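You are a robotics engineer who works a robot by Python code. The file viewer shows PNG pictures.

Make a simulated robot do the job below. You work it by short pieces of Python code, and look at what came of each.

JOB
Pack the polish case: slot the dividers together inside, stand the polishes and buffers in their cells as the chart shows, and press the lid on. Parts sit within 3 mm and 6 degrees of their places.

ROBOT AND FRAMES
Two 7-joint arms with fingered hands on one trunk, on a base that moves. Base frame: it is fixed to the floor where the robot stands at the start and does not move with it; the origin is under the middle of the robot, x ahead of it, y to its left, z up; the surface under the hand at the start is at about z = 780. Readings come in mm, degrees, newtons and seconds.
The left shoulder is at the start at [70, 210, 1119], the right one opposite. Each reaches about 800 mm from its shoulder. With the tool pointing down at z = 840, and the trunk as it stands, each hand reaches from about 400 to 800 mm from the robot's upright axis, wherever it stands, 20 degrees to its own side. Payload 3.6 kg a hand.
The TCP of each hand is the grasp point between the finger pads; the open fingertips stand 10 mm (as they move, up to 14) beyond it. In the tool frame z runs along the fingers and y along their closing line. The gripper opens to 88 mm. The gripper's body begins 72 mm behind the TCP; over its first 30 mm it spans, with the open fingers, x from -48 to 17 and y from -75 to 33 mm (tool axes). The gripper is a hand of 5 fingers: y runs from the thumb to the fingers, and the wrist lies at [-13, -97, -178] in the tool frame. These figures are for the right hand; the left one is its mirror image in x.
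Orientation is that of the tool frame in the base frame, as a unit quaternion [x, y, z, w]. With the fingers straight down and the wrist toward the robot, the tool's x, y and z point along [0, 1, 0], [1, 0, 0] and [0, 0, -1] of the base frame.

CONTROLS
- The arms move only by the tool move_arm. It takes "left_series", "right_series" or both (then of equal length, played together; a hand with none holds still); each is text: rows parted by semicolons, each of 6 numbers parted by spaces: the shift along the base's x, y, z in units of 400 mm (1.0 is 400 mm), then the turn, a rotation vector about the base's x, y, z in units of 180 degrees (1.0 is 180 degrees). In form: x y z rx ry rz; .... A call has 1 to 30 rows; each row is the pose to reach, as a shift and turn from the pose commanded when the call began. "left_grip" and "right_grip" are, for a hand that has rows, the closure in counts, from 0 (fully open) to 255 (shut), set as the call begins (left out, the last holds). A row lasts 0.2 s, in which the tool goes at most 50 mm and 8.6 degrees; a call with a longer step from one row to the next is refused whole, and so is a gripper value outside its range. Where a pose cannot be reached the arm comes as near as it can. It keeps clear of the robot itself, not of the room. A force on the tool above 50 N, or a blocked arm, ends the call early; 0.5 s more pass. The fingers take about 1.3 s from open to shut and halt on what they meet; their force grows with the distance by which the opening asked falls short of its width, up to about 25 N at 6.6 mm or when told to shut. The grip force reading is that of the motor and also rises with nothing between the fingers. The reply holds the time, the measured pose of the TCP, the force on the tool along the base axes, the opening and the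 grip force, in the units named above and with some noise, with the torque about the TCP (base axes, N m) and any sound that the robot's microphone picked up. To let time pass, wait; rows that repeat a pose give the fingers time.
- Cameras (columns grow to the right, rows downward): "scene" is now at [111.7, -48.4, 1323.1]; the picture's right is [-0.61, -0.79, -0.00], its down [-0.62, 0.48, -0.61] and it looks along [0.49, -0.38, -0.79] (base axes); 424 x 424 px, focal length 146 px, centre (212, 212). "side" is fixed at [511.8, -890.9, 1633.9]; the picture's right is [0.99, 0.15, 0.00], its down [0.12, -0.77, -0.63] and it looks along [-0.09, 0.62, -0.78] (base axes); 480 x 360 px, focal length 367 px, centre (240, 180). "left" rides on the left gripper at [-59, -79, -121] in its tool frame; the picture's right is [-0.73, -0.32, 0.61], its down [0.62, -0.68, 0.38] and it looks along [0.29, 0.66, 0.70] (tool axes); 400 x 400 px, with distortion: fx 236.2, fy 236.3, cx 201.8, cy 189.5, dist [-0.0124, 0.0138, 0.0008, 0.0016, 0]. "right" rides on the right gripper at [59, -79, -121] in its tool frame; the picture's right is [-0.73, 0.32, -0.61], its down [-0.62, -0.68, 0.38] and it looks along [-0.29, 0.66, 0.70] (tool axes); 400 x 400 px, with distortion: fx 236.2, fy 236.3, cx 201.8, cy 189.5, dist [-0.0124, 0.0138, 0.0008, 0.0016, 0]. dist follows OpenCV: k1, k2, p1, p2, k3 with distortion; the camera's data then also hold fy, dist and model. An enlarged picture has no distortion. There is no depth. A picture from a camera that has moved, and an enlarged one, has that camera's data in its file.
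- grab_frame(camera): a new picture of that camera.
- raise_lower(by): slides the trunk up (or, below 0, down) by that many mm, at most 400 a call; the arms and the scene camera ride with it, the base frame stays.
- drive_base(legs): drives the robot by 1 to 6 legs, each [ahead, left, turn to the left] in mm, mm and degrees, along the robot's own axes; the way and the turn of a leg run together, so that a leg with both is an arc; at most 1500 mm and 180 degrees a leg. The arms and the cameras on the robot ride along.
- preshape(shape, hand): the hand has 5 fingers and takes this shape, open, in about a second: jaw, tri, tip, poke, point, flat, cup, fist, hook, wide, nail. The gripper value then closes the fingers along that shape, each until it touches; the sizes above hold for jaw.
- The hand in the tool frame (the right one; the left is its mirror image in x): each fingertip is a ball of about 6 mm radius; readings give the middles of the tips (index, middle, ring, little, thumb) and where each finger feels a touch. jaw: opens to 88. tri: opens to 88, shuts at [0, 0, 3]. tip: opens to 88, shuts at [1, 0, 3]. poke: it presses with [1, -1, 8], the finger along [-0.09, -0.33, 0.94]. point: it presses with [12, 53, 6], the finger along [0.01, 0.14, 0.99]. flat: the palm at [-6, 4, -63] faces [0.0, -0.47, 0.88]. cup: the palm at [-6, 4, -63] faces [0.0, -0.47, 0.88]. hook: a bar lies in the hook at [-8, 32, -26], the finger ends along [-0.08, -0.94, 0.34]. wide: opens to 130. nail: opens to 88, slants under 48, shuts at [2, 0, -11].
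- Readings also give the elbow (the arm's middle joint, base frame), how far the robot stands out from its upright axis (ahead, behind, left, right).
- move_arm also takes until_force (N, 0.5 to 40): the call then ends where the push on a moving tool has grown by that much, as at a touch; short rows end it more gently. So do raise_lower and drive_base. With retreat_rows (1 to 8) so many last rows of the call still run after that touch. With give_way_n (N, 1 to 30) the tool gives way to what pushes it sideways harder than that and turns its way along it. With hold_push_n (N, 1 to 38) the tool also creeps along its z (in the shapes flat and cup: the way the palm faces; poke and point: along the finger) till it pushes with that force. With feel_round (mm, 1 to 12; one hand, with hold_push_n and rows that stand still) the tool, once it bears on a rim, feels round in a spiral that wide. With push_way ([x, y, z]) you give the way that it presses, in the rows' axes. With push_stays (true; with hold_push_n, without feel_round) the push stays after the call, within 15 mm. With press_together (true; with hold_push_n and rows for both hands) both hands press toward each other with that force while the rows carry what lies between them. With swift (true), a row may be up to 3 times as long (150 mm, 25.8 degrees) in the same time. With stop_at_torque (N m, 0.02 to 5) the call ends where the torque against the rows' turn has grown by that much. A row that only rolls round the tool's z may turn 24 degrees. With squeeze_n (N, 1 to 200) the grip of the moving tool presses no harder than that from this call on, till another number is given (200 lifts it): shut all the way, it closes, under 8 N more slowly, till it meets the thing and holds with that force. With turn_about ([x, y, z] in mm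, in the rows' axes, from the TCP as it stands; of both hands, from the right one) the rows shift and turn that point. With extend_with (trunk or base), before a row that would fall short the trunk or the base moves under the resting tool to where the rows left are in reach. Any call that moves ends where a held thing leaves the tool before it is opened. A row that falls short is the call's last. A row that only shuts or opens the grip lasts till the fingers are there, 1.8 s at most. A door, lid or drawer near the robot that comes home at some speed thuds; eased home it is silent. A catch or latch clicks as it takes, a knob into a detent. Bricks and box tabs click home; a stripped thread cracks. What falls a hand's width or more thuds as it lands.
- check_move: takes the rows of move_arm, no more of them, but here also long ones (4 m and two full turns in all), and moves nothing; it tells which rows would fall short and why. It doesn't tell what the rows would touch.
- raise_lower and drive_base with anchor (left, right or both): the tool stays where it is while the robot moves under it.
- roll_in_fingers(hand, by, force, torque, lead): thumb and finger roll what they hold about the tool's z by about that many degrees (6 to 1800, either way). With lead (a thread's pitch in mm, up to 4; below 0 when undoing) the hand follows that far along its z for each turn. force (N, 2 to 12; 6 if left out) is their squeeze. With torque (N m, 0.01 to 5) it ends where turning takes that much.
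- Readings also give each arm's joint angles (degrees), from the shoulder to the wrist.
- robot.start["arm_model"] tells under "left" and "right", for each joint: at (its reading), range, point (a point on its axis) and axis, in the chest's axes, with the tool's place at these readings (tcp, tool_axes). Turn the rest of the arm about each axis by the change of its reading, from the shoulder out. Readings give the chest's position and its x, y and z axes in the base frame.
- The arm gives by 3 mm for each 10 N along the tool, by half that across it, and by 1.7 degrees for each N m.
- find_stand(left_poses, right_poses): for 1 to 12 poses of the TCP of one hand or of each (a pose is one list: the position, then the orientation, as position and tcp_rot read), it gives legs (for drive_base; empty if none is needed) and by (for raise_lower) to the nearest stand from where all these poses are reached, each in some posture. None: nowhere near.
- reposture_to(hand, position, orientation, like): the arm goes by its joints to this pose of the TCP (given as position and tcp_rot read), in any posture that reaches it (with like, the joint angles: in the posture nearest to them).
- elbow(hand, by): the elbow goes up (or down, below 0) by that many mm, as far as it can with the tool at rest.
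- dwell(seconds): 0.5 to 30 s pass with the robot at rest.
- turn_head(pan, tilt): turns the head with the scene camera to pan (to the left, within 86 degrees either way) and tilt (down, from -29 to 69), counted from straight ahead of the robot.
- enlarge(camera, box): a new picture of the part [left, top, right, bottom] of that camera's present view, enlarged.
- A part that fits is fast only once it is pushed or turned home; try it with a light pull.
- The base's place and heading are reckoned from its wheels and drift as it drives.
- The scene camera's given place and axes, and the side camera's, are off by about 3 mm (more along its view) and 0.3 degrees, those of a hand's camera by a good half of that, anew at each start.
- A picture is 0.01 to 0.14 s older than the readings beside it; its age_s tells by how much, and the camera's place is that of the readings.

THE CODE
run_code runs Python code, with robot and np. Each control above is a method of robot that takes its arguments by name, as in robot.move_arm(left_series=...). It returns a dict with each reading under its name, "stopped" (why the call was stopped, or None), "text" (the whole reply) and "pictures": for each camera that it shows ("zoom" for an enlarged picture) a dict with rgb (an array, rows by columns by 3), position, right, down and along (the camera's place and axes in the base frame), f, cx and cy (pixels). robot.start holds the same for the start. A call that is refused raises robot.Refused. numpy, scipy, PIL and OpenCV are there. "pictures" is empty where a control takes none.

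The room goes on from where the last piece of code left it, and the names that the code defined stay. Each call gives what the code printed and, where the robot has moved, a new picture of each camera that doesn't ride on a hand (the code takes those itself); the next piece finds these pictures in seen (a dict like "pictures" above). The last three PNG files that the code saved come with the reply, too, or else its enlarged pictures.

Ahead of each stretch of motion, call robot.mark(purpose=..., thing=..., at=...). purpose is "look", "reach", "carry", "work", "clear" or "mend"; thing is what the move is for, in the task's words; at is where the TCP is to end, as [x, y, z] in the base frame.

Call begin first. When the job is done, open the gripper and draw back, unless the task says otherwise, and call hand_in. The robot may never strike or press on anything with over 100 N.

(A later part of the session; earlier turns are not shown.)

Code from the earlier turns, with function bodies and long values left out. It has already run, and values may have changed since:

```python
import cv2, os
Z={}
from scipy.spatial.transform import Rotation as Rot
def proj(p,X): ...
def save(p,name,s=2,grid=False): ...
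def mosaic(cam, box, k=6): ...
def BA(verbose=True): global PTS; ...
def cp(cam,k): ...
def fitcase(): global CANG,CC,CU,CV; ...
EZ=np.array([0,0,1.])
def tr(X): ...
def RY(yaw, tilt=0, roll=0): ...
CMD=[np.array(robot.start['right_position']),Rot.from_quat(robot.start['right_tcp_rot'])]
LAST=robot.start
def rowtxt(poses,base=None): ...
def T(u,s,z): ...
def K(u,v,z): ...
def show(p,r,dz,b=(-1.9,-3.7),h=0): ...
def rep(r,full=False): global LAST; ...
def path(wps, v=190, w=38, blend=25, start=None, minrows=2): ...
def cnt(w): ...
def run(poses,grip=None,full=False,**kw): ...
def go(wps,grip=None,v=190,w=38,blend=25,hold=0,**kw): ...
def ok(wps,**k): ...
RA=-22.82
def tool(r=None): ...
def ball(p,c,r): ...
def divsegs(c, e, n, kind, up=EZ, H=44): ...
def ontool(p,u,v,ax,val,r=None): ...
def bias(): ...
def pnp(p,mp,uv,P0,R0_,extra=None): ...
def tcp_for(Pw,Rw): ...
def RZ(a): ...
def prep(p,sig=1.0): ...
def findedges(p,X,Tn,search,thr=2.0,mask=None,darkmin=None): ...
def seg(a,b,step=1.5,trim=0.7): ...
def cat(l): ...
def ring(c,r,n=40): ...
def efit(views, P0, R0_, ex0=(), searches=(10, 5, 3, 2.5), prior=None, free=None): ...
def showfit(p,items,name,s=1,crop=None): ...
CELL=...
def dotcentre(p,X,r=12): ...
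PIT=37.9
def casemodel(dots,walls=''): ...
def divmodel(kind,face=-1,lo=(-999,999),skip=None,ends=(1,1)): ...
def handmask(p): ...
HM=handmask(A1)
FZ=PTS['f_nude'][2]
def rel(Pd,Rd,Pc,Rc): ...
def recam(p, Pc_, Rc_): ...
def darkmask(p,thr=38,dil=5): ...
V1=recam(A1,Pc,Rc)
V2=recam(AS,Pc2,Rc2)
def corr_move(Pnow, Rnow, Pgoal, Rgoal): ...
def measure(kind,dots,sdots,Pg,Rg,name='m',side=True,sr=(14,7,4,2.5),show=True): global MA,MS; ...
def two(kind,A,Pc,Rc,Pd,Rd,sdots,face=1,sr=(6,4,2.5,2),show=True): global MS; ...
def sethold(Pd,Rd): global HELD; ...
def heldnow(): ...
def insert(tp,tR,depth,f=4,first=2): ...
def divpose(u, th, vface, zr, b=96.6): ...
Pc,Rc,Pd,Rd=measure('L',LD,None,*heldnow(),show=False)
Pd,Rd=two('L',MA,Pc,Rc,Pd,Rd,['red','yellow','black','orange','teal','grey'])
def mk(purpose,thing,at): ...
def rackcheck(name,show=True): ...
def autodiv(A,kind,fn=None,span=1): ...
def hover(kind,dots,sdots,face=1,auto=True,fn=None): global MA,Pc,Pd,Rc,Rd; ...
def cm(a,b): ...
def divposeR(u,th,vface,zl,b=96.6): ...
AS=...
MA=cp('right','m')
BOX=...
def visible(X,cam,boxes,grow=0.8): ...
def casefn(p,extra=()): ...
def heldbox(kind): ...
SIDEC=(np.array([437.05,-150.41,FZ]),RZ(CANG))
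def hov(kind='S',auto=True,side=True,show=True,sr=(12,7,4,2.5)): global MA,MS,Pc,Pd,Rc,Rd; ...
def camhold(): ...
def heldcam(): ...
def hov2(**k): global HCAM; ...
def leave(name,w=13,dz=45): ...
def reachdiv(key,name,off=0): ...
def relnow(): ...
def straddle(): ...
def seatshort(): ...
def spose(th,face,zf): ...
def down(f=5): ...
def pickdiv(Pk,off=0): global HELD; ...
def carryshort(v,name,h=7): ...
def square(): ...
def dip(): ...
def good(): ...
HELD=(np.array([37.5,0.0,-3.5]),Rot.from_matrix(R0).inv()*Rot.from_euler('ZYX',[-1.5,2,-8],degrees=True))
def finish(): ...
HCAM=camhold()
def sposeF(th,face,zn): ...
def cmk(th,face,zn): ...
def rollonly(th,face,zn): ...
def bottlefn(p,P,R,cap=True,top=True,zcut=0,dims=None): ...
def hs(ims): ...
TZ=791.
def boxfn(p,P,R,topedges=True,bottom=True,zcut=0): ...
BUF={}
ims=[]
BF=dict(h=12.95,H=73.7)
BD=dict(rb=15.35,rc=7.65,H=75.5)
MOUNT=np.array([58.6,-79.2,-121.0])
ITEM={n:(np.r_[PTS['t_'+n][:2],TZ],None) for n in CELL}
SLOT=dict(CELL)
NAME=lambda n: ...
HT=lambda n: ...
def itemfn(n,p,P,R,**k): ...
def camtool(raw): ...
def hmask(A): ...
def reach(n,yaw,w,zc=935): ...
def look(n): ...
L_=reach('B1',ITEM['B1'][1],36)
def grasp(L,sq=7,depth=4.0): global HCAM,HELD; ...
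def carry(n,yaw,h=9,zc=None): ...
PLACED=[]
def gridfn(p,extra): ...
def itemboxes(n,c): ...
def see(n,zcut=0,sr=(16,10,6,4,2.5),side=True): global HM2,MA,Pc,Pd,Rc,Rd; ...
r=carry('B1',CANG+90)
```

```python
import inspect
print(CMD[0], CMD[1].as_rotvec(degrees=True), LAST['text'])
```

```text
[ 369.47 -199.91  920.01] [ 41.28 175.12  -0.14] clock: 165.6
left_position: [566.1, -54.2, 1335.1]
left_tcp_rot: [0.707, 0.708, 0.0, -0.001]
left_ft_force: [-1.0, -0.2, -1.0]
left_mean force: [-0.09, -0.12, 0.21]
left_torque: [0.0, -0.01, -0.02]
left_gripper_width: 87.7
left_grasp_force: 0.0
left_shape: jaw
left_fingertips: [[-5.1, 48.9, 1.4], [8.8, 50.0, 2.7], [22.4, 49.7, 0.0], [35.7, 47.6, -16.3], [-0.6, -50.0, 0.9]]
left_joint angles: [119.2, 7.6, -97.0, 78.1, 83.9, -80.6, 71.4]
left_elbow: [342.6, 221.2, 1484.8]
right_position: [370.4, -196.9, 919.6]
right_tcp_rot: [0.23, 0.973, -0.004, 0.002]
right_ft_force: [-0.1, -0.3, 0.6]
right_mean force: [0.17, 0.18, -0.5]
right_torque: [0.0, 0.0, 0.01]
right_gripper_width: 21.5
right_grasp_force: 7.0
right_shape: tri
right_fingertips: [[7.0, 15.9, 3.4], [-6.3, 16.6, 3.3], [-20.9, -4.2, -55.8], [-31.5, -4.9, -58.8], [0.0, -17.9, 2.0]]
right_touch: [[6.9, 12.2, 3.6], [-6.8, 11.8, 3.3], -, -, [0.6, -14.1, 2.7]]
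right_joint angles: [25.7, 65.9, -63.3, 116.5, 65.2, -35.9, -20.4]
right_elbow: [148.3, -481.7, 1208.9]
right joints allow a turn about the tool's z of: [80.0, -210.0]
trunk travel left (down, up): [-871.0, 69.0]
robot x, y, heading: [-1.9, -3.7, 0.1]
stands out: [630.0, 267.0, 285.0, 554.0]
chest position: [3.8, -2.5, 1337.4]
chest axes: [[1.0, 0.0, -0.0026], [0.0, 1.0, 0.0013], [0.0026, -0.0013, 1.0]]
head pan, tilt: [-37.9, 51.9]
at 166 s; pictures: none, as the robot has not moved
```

```python
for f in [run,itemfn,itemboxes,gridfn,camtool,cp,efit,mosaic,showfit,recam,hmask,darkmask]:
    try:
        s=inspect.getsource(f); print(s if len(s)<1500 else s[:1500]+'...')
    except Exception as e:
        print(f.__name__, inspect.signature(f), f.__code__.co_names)
S_=see('B1')
```

```text
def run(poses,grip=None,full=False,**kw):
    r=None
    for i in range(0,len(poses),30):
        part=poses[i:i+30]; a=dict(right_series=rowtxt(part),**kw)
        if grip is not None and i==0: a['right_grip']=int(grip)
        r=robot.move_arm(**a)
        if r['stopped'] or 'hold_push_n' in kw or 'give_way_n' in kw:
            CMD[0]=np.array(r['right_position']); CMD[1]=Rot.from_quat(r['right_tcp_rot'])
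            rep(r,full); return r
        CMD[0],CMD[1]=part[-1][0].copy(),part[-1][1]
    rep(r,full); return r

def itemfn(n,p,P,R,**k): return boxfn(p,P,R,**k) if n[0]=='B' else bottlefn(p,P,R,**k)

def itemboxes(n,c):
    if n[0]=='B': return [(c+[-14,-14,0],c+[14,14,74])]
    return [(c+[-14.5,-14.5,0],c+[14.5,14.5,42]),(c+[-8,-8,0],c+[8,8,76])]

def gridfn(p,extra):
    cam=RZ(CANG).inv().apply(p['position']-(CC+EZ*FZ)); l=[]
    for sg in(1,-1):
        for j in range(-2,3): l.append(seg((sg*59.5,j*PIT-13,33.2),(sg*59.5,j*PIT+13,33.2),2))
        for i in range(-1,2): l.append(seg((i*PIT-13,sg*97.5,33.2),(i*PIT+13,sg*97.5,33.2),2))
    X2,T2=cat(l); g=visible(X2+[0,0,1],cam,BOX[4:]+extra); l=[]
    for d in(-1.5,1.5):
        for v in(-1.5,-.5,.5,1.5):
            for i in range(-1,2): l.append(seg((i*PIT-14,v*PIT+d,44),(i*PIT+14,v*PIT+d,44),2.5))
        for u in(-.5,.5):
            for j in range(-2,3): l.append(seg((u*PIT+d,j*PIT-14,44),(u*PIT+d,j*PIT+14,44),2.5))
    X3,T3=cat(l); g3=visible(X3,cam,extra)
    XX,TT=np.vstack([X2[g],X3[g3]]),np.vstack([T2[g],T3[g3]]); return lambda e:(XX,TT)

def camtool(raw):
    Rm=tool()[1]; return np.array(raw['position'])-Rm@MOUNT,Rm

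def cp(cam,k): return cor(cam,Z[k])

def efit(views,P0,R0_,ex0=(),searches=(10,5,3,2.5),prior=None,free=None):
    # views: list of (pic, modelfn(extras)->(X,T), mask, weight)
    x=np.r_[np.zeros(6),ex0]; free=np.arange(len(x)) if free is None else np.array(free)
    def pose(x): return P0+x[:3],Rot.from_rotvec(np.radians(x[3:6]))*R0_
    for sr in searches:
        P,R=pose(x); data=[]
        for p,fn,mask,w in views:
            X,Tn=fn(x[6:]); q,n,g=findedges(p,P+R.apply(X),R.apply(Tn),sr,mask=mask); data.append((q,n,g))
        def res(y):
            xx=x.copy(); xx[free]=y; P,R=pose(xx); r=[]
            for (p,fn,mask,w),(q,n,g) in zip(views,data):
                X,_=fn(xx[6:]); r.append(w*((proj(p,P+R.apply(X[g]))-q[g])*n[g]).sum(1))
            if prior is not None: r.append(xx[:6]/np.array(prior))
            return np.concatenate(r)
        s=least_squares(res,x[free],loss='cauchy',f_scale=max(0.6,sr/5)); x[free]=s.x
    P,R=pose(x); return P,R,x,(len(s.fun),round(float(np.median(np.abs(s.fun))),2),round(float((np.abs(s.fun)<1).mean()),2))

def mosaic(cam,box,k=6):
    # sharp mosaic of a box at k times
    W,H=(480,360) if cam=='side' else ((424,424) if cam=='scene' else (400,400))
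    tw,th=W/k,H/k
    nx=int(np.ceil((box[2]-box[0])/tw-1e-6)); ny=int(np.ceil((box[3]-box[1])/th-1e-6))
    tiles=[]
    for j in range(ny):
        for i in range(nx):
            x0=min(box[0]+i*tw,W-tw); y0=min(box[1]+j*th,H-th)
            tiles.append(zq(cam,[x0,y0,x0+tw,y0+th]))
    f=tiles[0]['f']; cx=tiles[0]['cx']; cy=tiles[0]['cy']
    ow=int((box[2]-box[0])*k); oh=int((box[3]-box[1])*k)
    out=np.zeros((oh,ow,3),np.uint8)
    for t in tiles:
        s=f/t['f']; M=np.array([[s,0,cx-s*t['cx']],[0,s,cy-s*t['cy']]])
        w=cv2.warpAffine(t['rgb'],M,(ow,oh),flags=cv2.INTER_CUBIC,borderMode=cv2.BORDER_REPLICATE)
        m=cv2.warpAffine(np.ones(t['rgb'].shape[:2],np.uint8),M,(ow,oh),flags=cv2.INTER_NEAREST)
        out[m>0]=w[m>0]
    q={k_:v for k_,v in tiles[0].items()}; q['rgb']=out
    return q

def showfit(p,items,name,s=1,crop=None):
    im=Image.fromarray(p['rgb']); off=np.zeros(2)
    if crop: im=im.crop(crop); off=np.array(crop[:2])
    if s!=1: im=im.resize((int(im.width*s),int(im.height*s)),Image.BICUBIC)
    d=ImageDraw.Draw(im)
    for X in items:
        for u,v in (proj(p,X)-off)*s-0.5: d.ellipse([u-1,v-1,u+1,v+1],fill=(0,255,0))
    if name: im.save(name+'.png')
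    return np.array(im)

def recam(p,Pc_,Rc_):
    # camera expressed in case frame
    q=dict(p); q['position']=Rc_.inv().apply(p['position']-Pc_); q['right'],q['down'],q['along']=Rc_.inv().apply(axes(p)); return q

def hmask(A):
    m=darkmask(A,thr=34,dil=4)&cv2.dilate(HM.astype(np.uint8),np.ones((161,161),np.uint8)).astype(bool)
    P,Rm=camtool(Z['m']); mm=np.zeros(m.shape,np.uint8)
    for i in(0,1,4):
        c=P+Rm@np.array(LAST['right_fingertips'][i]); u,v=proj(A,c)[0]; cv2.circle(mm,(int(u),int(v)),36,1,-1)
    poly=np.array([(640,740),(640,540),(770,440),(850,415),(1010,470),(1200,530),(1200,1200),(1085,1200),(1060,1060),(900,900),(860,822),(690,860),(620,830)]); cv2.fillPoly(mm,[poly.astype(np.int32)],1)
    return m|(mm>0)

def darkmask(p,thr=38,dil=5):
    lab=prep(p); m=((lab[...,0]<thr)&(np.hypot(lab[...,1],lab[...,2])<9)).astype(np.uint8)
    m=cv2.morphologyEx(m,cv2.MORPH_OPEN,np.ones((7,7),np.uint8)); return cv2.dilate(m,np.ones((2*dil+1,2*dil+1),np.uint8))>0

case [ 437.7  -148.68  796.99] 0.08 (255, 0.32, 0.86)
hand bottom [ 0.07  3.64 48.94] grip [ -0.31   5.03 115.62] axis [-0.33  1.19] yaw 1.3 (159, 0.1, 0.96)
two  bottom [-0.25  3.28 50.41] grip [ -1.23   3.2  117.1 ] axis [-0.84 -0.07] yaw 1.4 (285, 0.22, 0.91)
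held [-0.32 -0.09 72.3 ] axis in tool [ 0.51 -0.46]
at 166 s; pictures: o1.png
```

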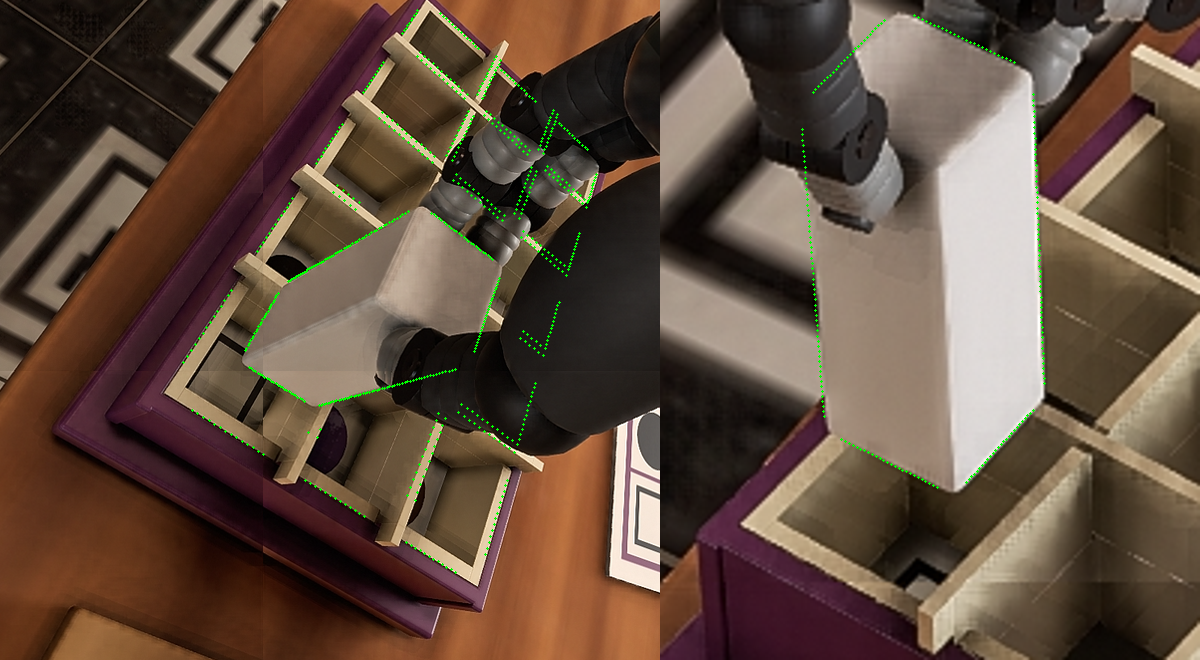

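```python
def goalR(n):
    Rr=Rc.inv()*Rd
    if n[0]=='B':
        y=Rr.as_euler('ZYX',degrees=True)[0]; return RZ(round(y/90)*90)
    a=Rr.apply([0,0,1]); ax=np.cross(a,[0,0,1]); s=np.linalg.norm(ax)
    return Rot.from_rotvec(ax/max(s,1e-9)*np.arcsin(s))*Rr
def sink(n,z=5,off=(0,0),**kw):
    i,j=SLOT[n]; b=goalR(n); z0=Rc.inv().apply(Pd-Pc)[2]; a=np.array([i*PIT+off[0],j*PIT+off[1],0])
    w1=cm(a+EZ*max(47.5,z0-3),b); w2=cm(a+EZ*z,b)
    ps=path([w1,w2],v=55,w=20,blend=2)
    return run(ps+[ps[-1]],**kw)
r=sink('B1',5); S_=see('B1',zcut=40)
```

```text
t 167.5 stop None pos [368.7, -200.8, 873.5] err [-0.48  2.55 -1.1 ] [-0.12 -0.27  0.18] F [0.5, 1.1, -0.8] M [0.0, -0.03, -0.01] w 21.5 g 7.0 q [ 23  62 -65 109  66 -31 -25]
    right_touch: [[6.8, 12.0, 3.0], [-6.5, 11.6, 3.3], -, -, [0.2, -13.6, 2.3]]
    right joints allow a turn about the tool's z of: [90.0, -210.0]
case [ 438.15 -148.2   795.38] -0.0 (228, 0.36, 0.79)
hand bottom [-0.6  -3.03  5.37] grip [-0.57 -2.53 72.06] axis [0.02 0.43] yaw 0.3 (45, 0.06, 1.0)
two  bottom [ 0.06 -1.87  5.31] grip [-0.54 -2.63 72.  ] axis [-0.52 -0.65] yaw 1.0 (68, 0.08, 0.97)
held [-1.02  0.03 72.4 ] axis in tool [ 0.95 -0.77]
at 168 s; pictures: scene, side, o1.png
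```

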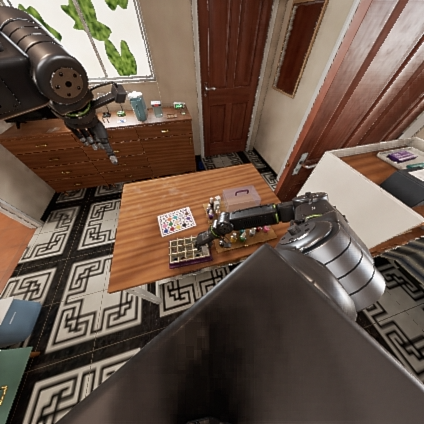

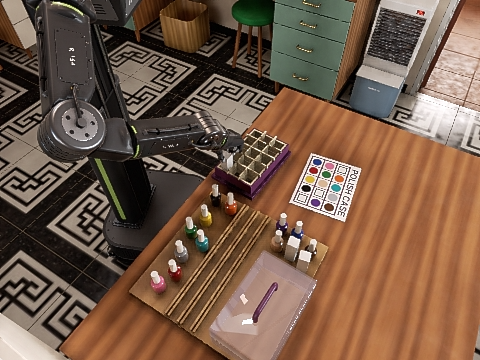

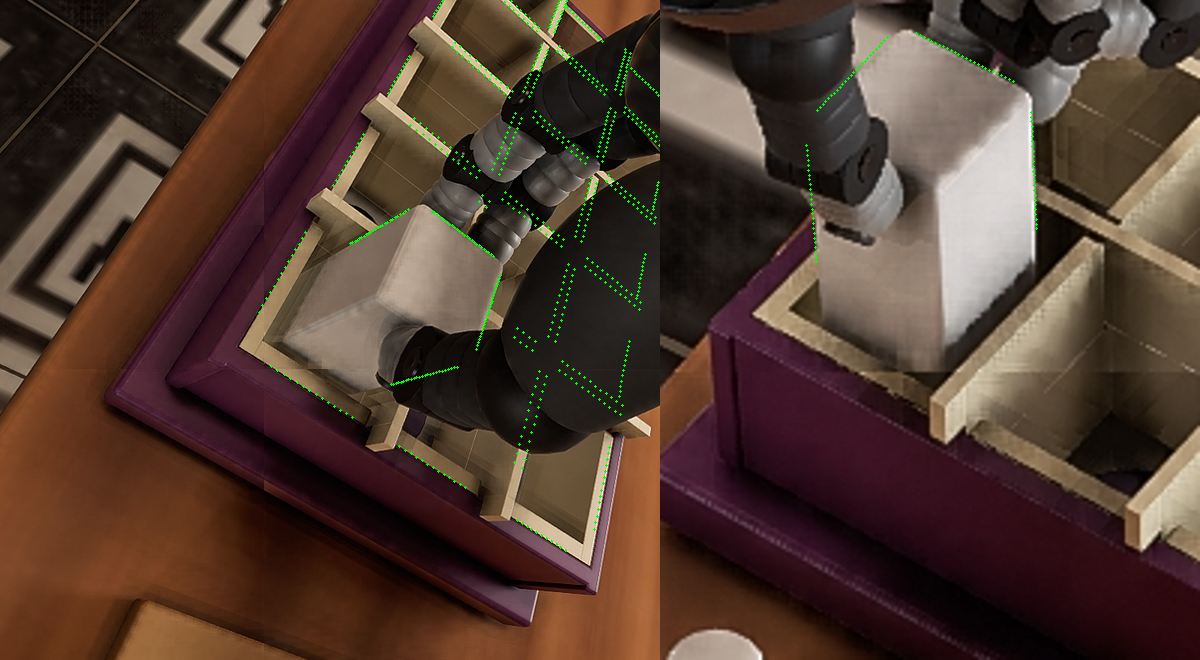

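```python
def stand(n,zcut=40,show=True,name='o1'):
    # item standing on the floor: side camera only, z fixed
    i,j=SLOT[n]; cell=np.array([i*PIT,j*PIT,0.])
    Z['ms']=mosaic('side',[210,110,300,205]); AS=cp('side','ms'); V2=recam(AS,SIDEC[0]+[0.14,0.45,0],SIDEC[1])
    best=None
    for dx,dy in((0,0),(2,0),(-2,0),(0,2),(0,-2)):
        fn=itemfn(n,V2,cell+[dx,dy,0],RZ(0),zcut=zcut)
        q=efit([(V2,fn,darkmask(AS,dil=5) if n not in('black','brown') else darkmask(AS,thr=0),1)],cell+[dx,dy,0],RZ(0),searches=(5,3,2),free=[0,1,5] if n[0]=='B' else [0,1]); sc=q[3][0]*q[3][2]/(0.3+q[3][1])
        if best is None or sc>best[0]: best=(sc,q,fn)
    P,R,x,st=best[1]; print(n,'side: off',(P-cell)[:2],'yaw',round(x[5],1),st)
    u2,v2=proj(V2,P+[0,0,50])[0].astype(int)
    im=showfit(V2,[P+R.apply(best[2](())[0])],name if show else None,3,(u2-90,v2-100,u2+90,v2+100))
    return (P-cell)[:2],x[5],im
p=CMD[0]+CV*1.9
r=run([(p+EZ*-2.0,CMD[1]),(p+EZ*-4,CMD[1]),(p+EZ*-6,CMD[1]),(p+EZ*-8,CMD[1])],until_force=2.0)
_=stand('B1',name='o2'); S_=see('B1',zcut=30)
```

```text
t 169.0 stop stopped in row 4 (right hand): the force on the tool changed by as much as was asked; the commanded pose now lies on the row's line, as far along as the tool got pos [369.5, -199.2, 867.2] err [0. 0. 0.] [0. 0. 0.] F [0.7, -0.8, 0.7] M [0.02, 0.0, -0.01] w 20.9 g 7.2 q [ 23  62 -65 108  66 -31 -26]
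    right_touch: [[7.3, 12.1, 4.2], [-7.8, 11.9, 2.8], -, -, [-1.1, -13.9, 2.2]]
    right joints allow a turn about the tool's z of: [110.0, -200.0]
    stopped in row 4 (right hand): the force on the tool changed by as much as was asked; the commanded pose now lies on the row's line, as far along as the tool got
B1 side: off [ 0.16 -1.54] yaw 4.2 (27, 0.14, 0.96)
case [ 438.47 -148.04  796.65] 0.1 (226, 0.36, 0.78)
hand bottom [ 0.93  1.54 -0.32] grip [-0.71 -0.95 66.31] axis [-1.41 -2.13] yaw 2.7 (54, 0.05, 1.0)
two  bottom [-0.28 -0.5  -0.42] grip [-0.68 -0.71 66.28] axis [-0.34 -0.19] yaw 1.6 (90, 0.11, 0.96)
held [-0.47 -0.35 72.61] axis in tool [ 0.67 -0.28]
at 169 s; pictures: scene, side, o2.png, o1.png
```

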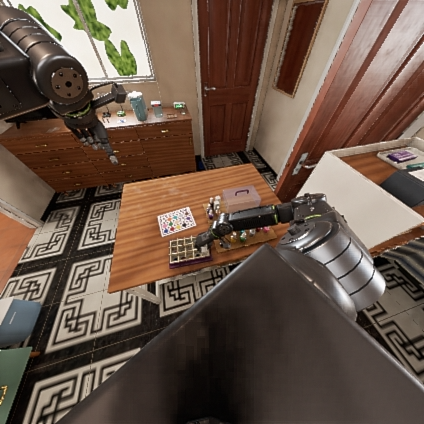

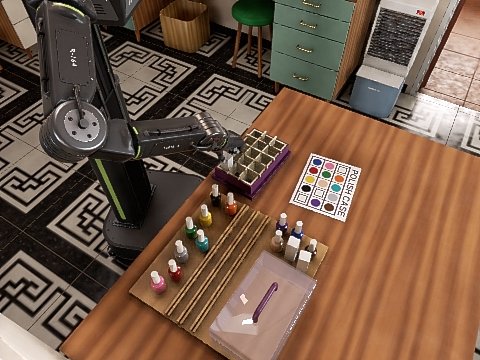

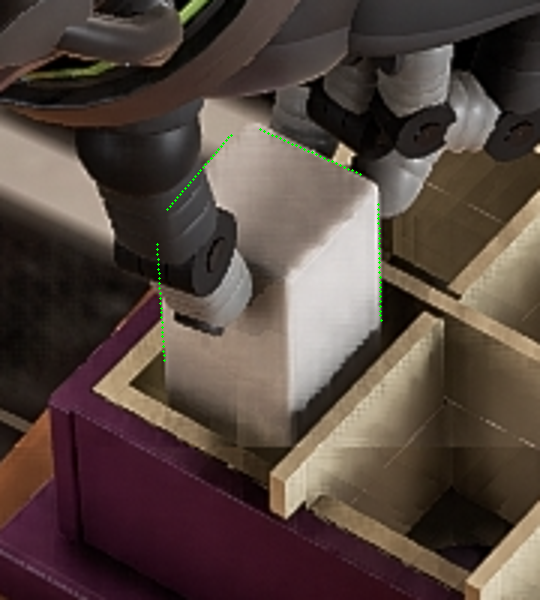

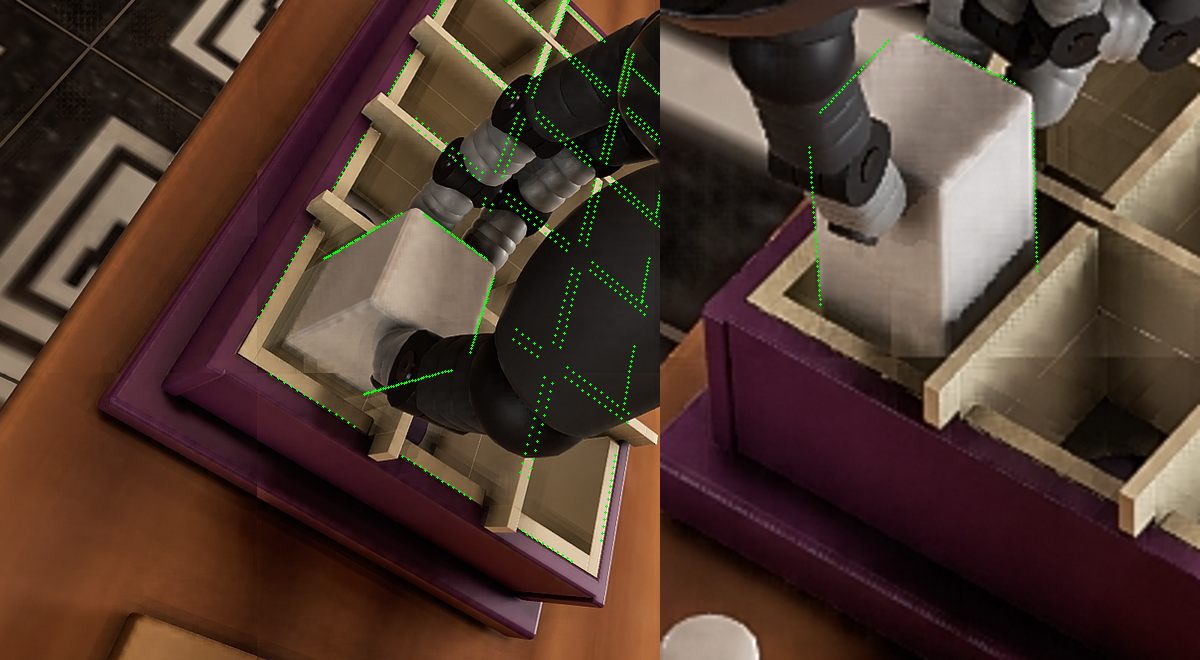

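```python
ERRS=[]
_run0=run
def run(poses,grip=None,full=False,**kw):
    r=_run0(poses,grip,full,**kw)
    if r['stopped'] or 'hold_push_n' in kw or 'give_way_n' in kw: ERRS.clear()
    else: ERRS.append(np.array(r['right_position'])-CMD[0])
    return r
leave('buffer',35,30); PLACED.append('B1')
L=reach('purple',-12,24); print(L['fine'])
_=stand('B1',zcut=34,name='o2')
```

```text
t 171.1 stop None pos [367.9, -199.2, 897.6] err [-1.6  0.   0.4] [-0.11  0.03  0.  ] F [0.8, 0.4, -0.5] M [0.02, 0.02, -0.04] w 33.4 g 0.0 q [ 24  65 -64 113  65 -33 -22]
    right joints allow a turn about the tool's z of: [80.0, -210.0]
t 174.5 stop None pos [542.1, -373.6, 895.9] err [-0.28  0.38  1.4 ] [0.41 0.04 0.23] F [-0.1, 0.0, 0.4] M [0.04, 0.02, -0.02] w 23.4 g 0.1 q [ 24  53 -43  85  30 -46  46]
    right joints allow a turn about the tool's z of: [50.0, -30.0]
purple moved [-0.32  1.14  0.  ] (145, 0.29, 0.88) rel tcp [   0.16    0.01 -105.73]
True
numpy/_core/fromnumeric.py:3860: RuntimeWarning: Mean of empty slice.
  return _methods._mean(a, axis=axis, dtype=dtype,
numpy/_core/_methods.py:144: RuntimeWarning: invalid value encountered in scalar divide
  ret = ret.dtype.type(ret / rcount)
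code27:39: RuntimeWarning: Mean of empty slice.
  P,R=pose(x); return P,R,x,(len(s.fun),round(float(np.median(np.abs(s.fun))),2),round(float((np.abs(s.fun)<1).mean()),2))
B1 side: off [0. 0.] yaw 0.0 (0, nan, nan)
at 174 s; pictures: scene, side, o1.png, o2.png
```

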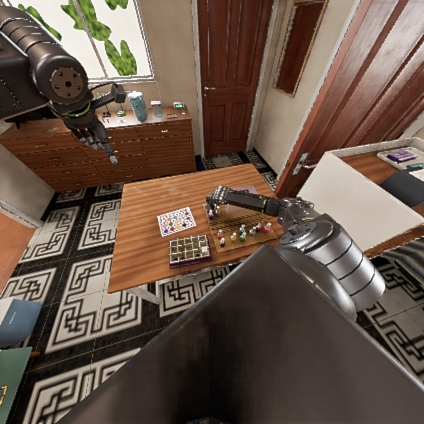

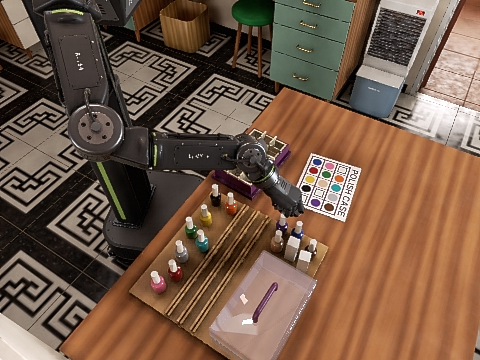

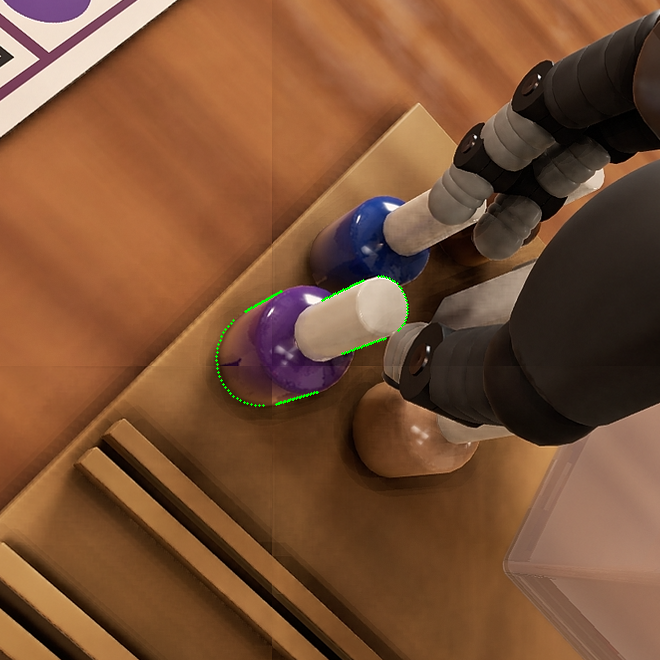

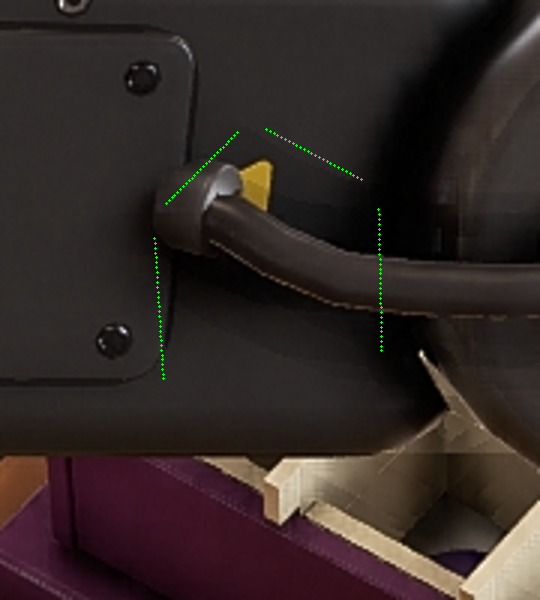

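```python
def grasp(L,sq=7,depth=4.5):
    global HELD
    n=L['n']; P,Rm=tool(); yo=0.9 if n[0]=='B' else 0.2
    p=CMD[0]+L['d']+EZ*(HT(n)-depth)+Rm[:,1]*yo
    go([(p,CMD[1])],v=80)
    r=run([tuple(CMD)]*2,grip=255,squeeze_n=sq); print(r['right_fingertips'])
    a=ITEM[n][1]; Rm=tool()[1]; yaw=np.degrees(np.arctan2(Rm[1,1],Rm[0,1]))
    HELD=(np.array([0,-yo,HT(n)-depth]),Rot.from_matrix(Rm).inv()*RZ(a if a is not None else yaw))
    return r
KOFF=np.array([1.0,1.6,-0.8])
def carry(n,yaw,h=8,zc=None,off=(0,0)):
    i,j=SLOT[n]; c=K(i*PIT+off[0],j*PIT+off[1],FZ)+KOFF; mk('carry',NAME(n),c+EZ*(HT(n)-4)); zc=zc or 893+HT(n)-4
    tp,tR=tcp_for(c+EZ*(44+h),RZ(yaw)); tp=tp-(np.mean(ERRS[-3:],0) if ERRS else 0)
    wp=[(np.r_[CMD[0][:2],zc],CMD[1]),(np.r_[tp[:2],zc],tR),(tp,tR)]
    ps=path(wp,v=170,w=40,blend=[15,12]); t=robot.check_move(right_series=rowtxt(ps[:30]))['text'].split('\n')[0]
    if 'fall short' in t: print(t); return None
    return run(ps+[ps[-1]]*2)
r=grasp(L,sq=8)
print(HELD[0],np.degrees(HELD[1].apply([0,0,1])[:2]))
Z['m']=mosaic('right',[0,0,400,400],k=3); save(Z['m']['rgb'][300:900,300:900],'o2',1)
```

```text
t 175.6 stop None pos [542.7, -374.1, 860.8] err [-0.03 -0.09  1.03] [0.43 0.2  0.23] F [-1.1, -0.1, -0.2] M [-0.02, -0.03, 0.01] w 23.4 g 0.1 q [ 25  49 -46  78  28 -41  46]
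    right joints allow a turn about the tool's z of: [60.0, -20.0]
t 177.0 stop None pos [542.8, -374.1, 861.0] err [ 0.07 -0.09  1.23] [0.34 0.13 0.39] F [-0.2, -0.5, 0.4] M [-0.01, 0.0, -0.02] w 6.7 g 6.3 q [ 25  49 -46  78  28 -41  46]
    right_mean force: [-0.22, 0.12, 0.18]
    right_touch: [[5.3, 8.3, 3.6], [-3.8, 6.9, 3.2], -, -, [0.2, -6.2, 2.8]]
    right joints allow a turn about the tool's z of: [60.0, -20.0]
[[8.7, 11.3, 3.2], [-6.9, 9.1, 2.6], [-21.1, -6.2, -49.4], [-29.7, -7.3, -54.1], [-0.8, -9.3, 3.1]]
[ 0.  -0.2 71. ] [ 0.31 -0.19]
at 177 s; pictures: scene, side, o2.png
```

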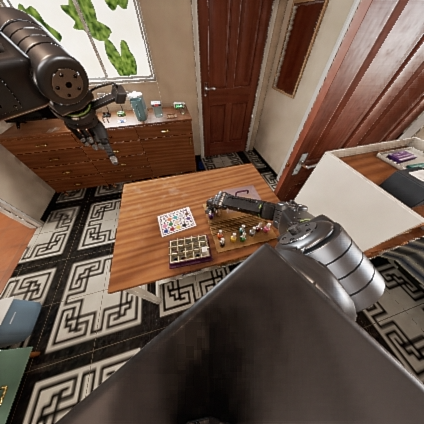

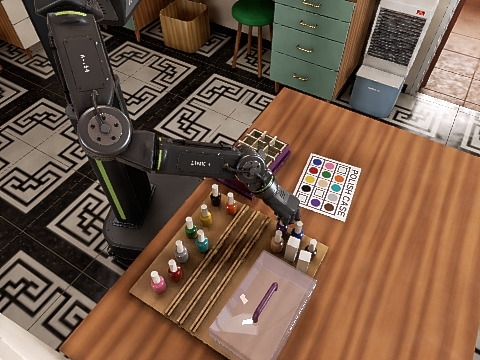

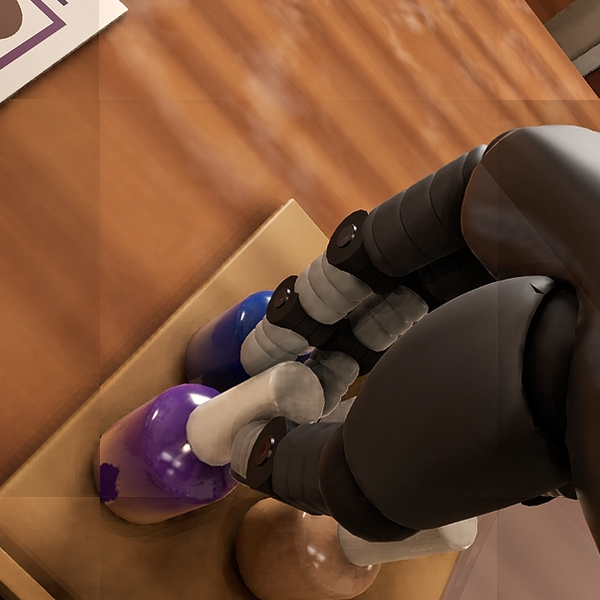

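```python
r=carry('purple',CANG+65); S_=see('purple'); _=stand('B1',zcut=34,name='o2')
```

```text
t 180.5 stop None pos [404.4, -217.0, 917.7] err [-0.21 -0.56 -0.59] [-0.03  0.38 -0.15] F [-0.4, -0.6, -0.6] M [0.02, -0.01, -0.01] w 5.9 g 8.4 q [ 19  64 -55 116  42 -38  16]
    right_mean force: [0.46, 0.11, -0.42]
    right_touch: [[4.8, 7.4, 4.1], [-4.4, 7.2, 4.1], -, -, [0.0, -5.7, 3.1]]
    right joints allow a turn about the tool's z of: [50.0, -200.0]
case [ 439.05 -148.93  796.5 ] 0.07 (564, 0.41, 0.77)
hand bottom [ 2.78  2.34 34.19] grip [ -0.87   1.28 102.59] axis [-3.05 -0.89] yaw -25.1 (102, 0.27, 0.83)
two  bottom [ 2.41  2.11 35.08] grip [  0.38   2.2  103.55] axis [-1.69  0.07] yaw -25.2 (172, 0.45, 0.8)
held [-1.88  3.25 87.16] axis in tool [ 2.08 -1.16]
B1 side: off [ 0.18 -2.06] yaw 2.2 (70, 0.26, 0.91)
at 180 s; pictures: scene, side, o1.png, o2.png
```

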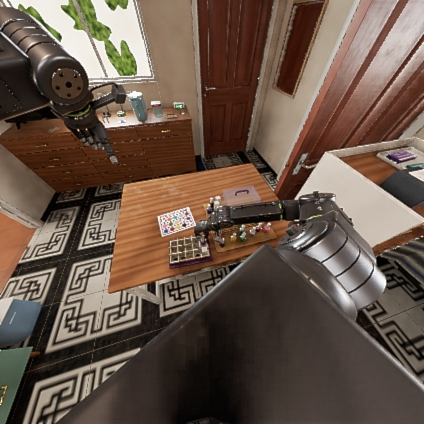

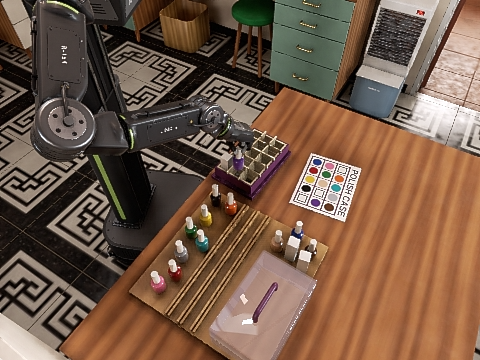

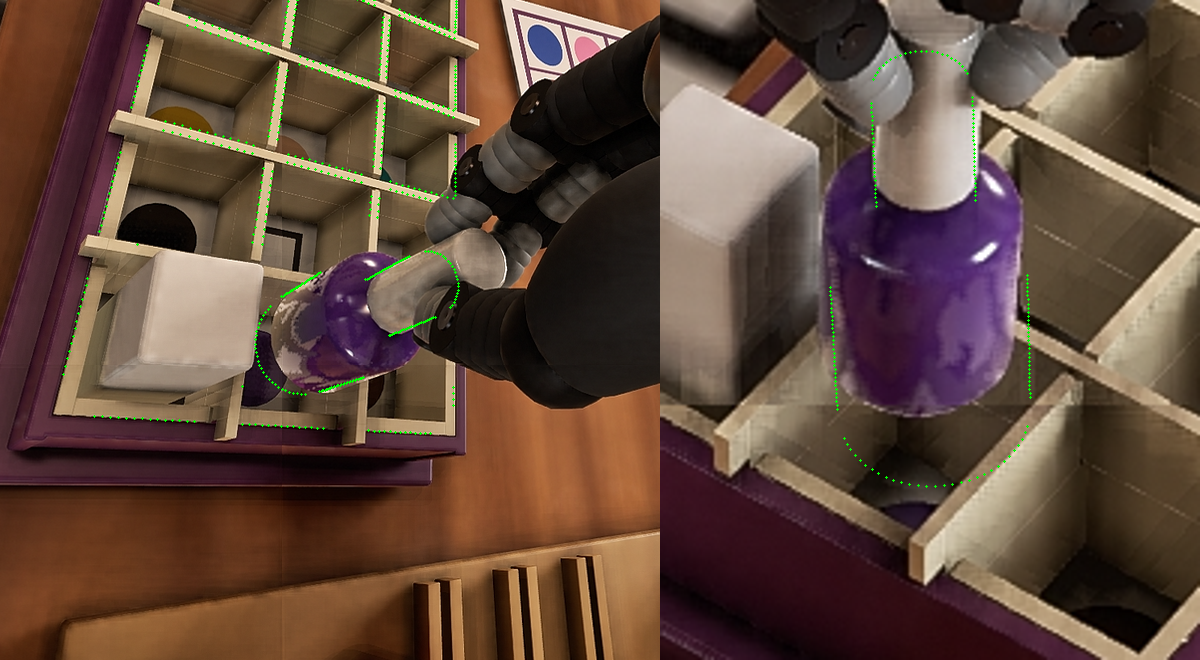

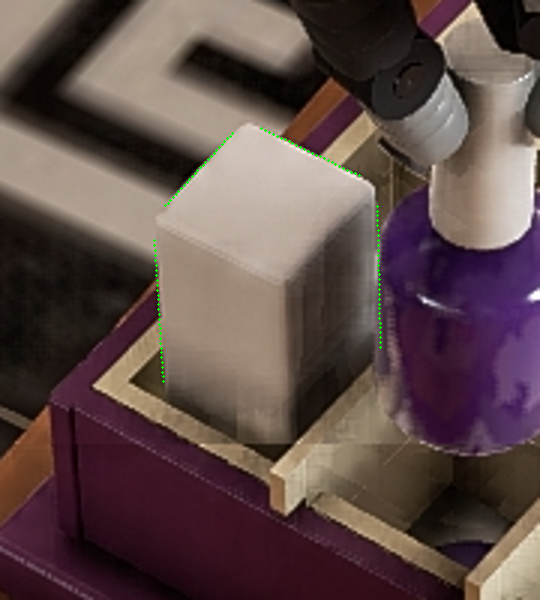

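```python
def see(n,zcut=0,sr=(8,5,3,2.5),side=True):
    global MA,Pc,Rc,Pd,Rd,HM2,V1,V2,AS
    Z['m']=mosaic('right',[0,0,400,400],k=3); MA=A=cp('right','m'); HM2=hm=hmask(A)
    Pt,Rm=camtool(Z['m']); P=Pt+Rm@HELD[0]; R=Rot.from_matrix(Rm)*HELD[1]
    ex=sum([itemboxes(m,np.array([SLOT[m][0]*PIT,SLOT[m][1]*PIT,0])) for m in PLACED],[])
    c=RZ(CANG).inv().apply(P-(CC+EZ*FZ)); ex+=[(a-3,b+3) for a,b in itemboxes(n,c)]
    cf=gridfn(A,ex); best=None
    for dx,dy in((0,0),(1.5,0),(-1.5,0),(0,1.5),(0,-1.5)):
        q=efit([(A,cf,hm,1)],CC+EZ*FZ+KOFF+[dx,dy,0],RZ(CANG),free=[0,1,2,3,4,5],searches=(7,4,2.5),prior=[1,1,.3,.15,.15,.05]); sc=q[3][0]*q[3][2]/(0.3+q[3][1])
        if best is None or sc>best[0]: best=(sc,q)
        if q[3][2]>0.85 and q[3][1]<0.5: break
    Pc,Rc,x,st=best[1]; print('case',Pc,x[3:],st)
    g=np.array([0,0,HT(n)-7.]); fn0=itemfn(n,A,P,R,zcut=zcut); sh=lambda f:(lambda e:(f(e)[0]-g,f(e)[1])); fn=sh(fn0); G=P+R.apply(g)
    fr=[0,1,2,3,4,5] if n[0]=='B' else [0,1,2,3,4]; best=None
    for tx,ty in((0,0),(2.5,0),(-2.5,0),(0,2.5),(0,-2.5)):
        q=efit([(A,fn,hm,1)],G,Rot.from_euler('xy',[tx,ty],degrees=True)*R,searches=sr,free=[k for k in fr if k!=2],prior=[.6,.6,.6,5,5,3]); sc=q[3][0]*q[3][2]/(0.3+q[3][1])
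        if best is None or sc>best[0]: best=(sc,q)
        if q[3][2]>0.95 and q[3][1]<0.25 and q[3][0]>70: break
    G2,R2,x,st=best[1]; i,j=SLOT[n]; cell=np.array([i*PIT,j*PIT,0])
    def pr(tag,Gr,Rr,st): print(tag,'bottom',Gr-Rr.apply(g)-cell,'grip',Gr-cell,'axis',np.degrees(Rr.apply([0,0,1])[:2]),'yaw',round((Rr.as_euler('ZYX',degrees=True)[0]+45)%90-45,1),st)
    Gr,Rr=Rc.inv().apply(G2-Pc),Rc.inv()*R2; pr('hand',Gr,Rr,st)
    V1=recam(A,Pc,Rc); u,v=proj(V1,Gr-Rr.apply(g*0.7))[0].astype(int); f1=sh(itemfn(n,V1,Gr-Rr.apply(g),Rr,zcut=zcut))
    Z['ms']=mosaic('side',[210,110,300,205]); AS=cp('side','ms'); V2=recam(AS,SIDEC[0]+[0.14,0.45,0],SIDEC[1]); f2=sh(itemfn(n,V2,Gr-Rr.apply(g),Rr,zcut=zcut))
    if side:
        G3,R3,x,st2=efit([(V1,f1,hm,1),(V2,f2,darkmask(AS,dil=5) if n not in('black','brown') else darkmask(AS,thr=0),1)],Gr,Rr,searches=(4,3,2.5,2),free=fr,prior=[.8,.8,.8,5,5,3]); pr('two ',G3,R3,st2); Gr,Rr=G3,R3
    Pd,Rd=Pc+Rc.apply(Gr-Rr.apply(g)),Rc*Rr
    globals()['HELD']=(Rm.T@(Pd-Pt),Rot.from_matrix(Rm).inv()*Rd); print('held',HELD[0],'axis in tool',np.degrees(HELD[1].apply([0,0,1])[:2]))
    u2,v2=proj(V2,Gr-Rr.apply(g*0.7))[0].astype(int)
    save(hs([showfit(V1,[Gr+Rr.apply(f1(())[0]),cf(())[0]],None,1,(u-330,v-330,u+330,v+330)),showfit(V2,[Gr+Rr.apply(f2(())[0])],None,3,(u2-90,v2-110,u2+90,v2+110))]),'o1',1)
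    return dict(e=Gr-Rr.apply(g)-cell,Rr=Rr,st=st)
def both(n,zcut=34,name='o2'):
    i,j=SLOT[n]; cell=np.array([i*PIT,j*PIT,0.]); f1=itemfn(n,V1,cell,RZ(0),zcut=zcut); f2=itemfn(n,V2,cell,RZ(0),zcut=zcut); fr=[0,1,5] if n[0]=='B' else [0,1]
    P,R,x,st=efit([(V1,f1,HM2,1)],cell,RZ(0),searches=(9,5,3,2),free=fr); print(n,'hand',x,st)
    P,R,x,st=efit([(V1,f1,HM2,1),(V2,f2,darkmask(AS,dil=5),1)],P,R,searches=(5,3,2),free=fr+[2]); print(n,'two',P-cell,R.as_euler('ZYX',degrees=True)[0],st)
    u,v=proj(V1,cell+EZ*55)[0].astype(int); u2,v2=proj(V2,cell+EZ*55)[0].astype(int)
    save(hs([showfit(V1,[P+R.apply(f1(())[0])],None,2,(u-150,v-150,u+150,v+150)),showfit(V2,[P+R.apply(f2(())[0])],None,3,(u2-90,v2-100,u2+90,v2+100))]),name,1)
Rm=tool()[1]; HELD=(np.array([0,0.4,71.]),Rot.from_matrix(Rm).inv()*RZ(0))
S_=see('purple'); both('B1')
```

```text
case [ 439.5  -148.86  796.33] [ 0.08 -0.56  0.12] (562, 0.33, 0.86)
hand bottom [ 0.8   0.61 51.9 ] grip [ -0.28   2.14 120.37] axis [-0.9   1.27] yaw 26.6 (88, 0.34, 0.72)
two  bottom [-0.    0.46 52.87] grip [  1.66   3.41 121.29] axis [1.39 2.47] yaw 26.6 (175, 0.4, 0.87)
held [-0.27  0.56 70.  ] axis in tool [0.59 1.83]
B1 hand [-0.24 -0.89  0.    0.    0.    0.83] (112, 0.17, 0.96)
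B1 two [-0.2  -0.88 -0.34] 1.020620164996517 (182, 0.4, 0.79)
at 180 s; pictures: o1.png, o2.png
```

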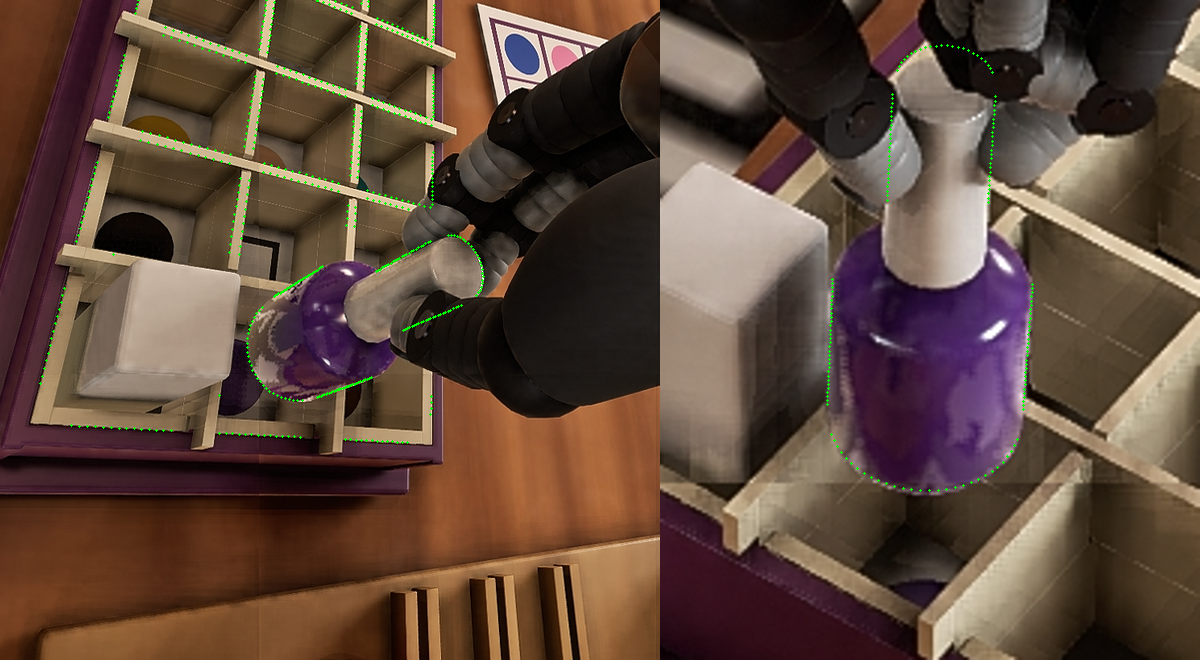

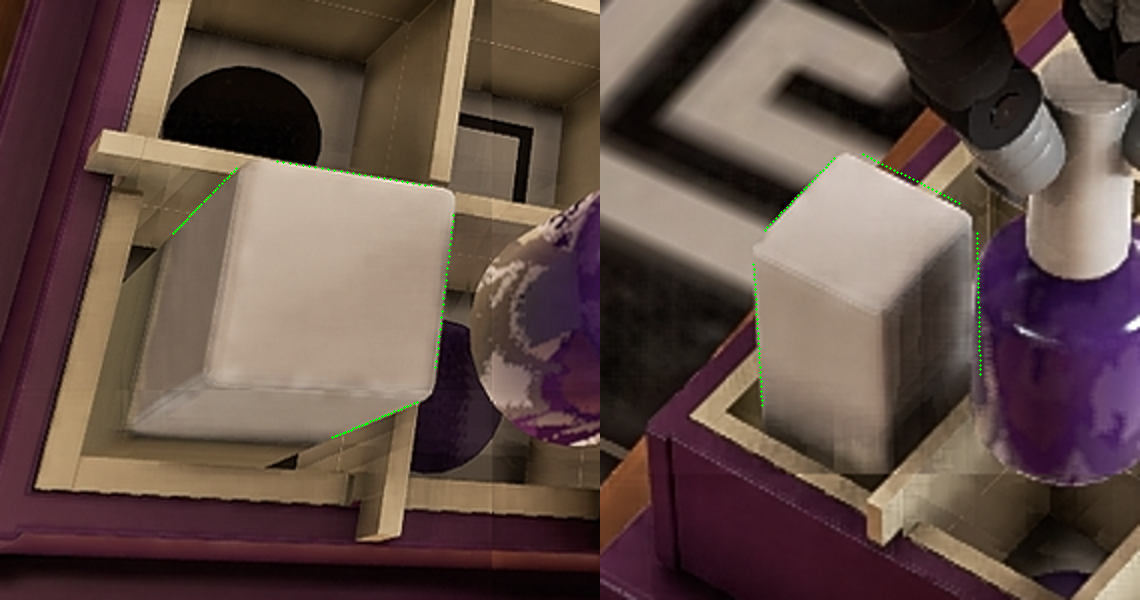

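```python
def put(n,off=(0,0),f=2.5,tilt=1.0,zend=-3.5):
    i,j=SLOT[n]; Rr=Rc.inv()*Rd; b=Rot.from_rotvec((goalR(n)*Rr.inv()).as_rotvec()*tilt)*Rr
    z0=Rc.inv().apply(Pd-Pc)[2]; a=np.array([i*PIT+off[0],j*PIT+off[1],0]); zt=tool()[0][2]
    wp=([cm(a+EZ*max(48,z0-3),b)] if z0>47 else [])+[cm(a+EZ*zend,b)]
    ps=path(wp,v=25,w=15,blend=1.5)
    r=run(ps,until_force=f); z=z0+(np.array(r['right_position'])[2]-zt); print('bottom now at',round(z,1))
    return z,r
Rd=Rc*Rot.from_rotvec(np.radians([-1.9,0.3,0]))*RZ(26.6+90); print(np.degrees((Rc.inv()*Rd).apply([0,0,1])[:2]))
Pd=Pc+Rc.apply([0.3,-2*PIT+0.5,52.5])
z,r=put('purple')
```

```text
[0.3 1.9]
t 184.0 stop stopped in row 15 (right hand): the force on the tool changed by as much as was asked; the commanded pose now lies on the row's line, as far along as the tool got pos [403.8, -218.9, 866.5] err [0. 0. 0.] [0. 0. 0.] F [-1.2, 0.0, 1.1] M [0.01, -0.01, -0.05] w 6.8 g 7.7 q [ 15  60 -57 107  40 -30  13]
    right_touch: [[5.1, 7.5, 4.3], [-5.4, 7.0, 4.2], -, -, [-0.7, -6.6, 3.0]]
    right joints allow a turn about the tool's z of: [90.0, -10.0]
    stopped in row 15 (right hand): the force on the tool changed by as much as was asked; the commanded pose now lies on the row's line, as far along as the tool got
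bottom now at 1.3
at 184 s; pictures: scene, side
```

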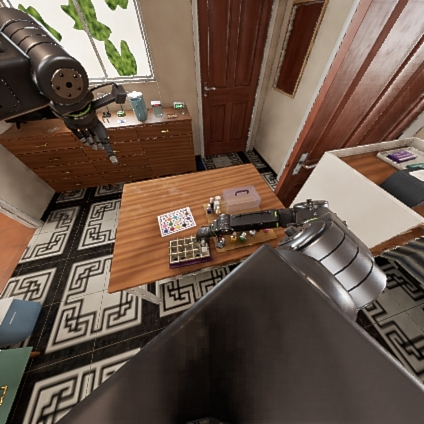

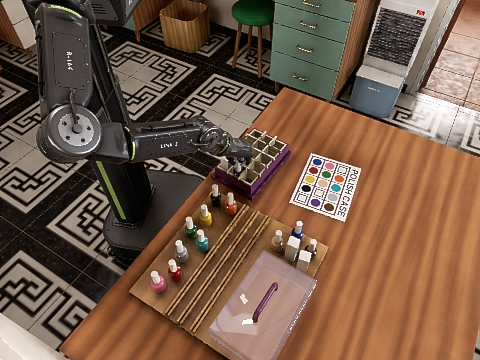

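```python
leave('purple polish',20,26); PLACED.append('purple')
L=reach('brown',-25,22); print(L['fine'])
```

```text
t 186.2 stop None pos [403.4, -219.4, 894.1] err [-0.4 -0.5  1.6] [-0.15 -0.05 -0.1 ] F [0.8, 0.4, 0.1] M [-0.01, 0.01, -0.03] w 17.2 g 0.0 q [ 16  62 -55 112  41 -32  15]
    right joints allow a turn about the tool's z of: [70.0, -200.0]
t 189.5 stop None pos [619.5, -439.7, 894.2] err [ 1.51 -2.47 -0.3 ] [ 0.06 -0.1   0.5 ] F [1.0, 0.2, 0.2] M [0.02, 0.0, 0.03] w 19.0 g 0.0 q [ 39  40 -42  54  32 -44  38]
    right joints allow a turn about the tool's z of: [50.0, -20.0]
brown moved [ 1.49 -0.53  0.  ] (135, 0.38, 0.82) rel tcp [  -0.91    1.56 -102.59]
True
at 189 s; pictures: scene, side, o1.png
```

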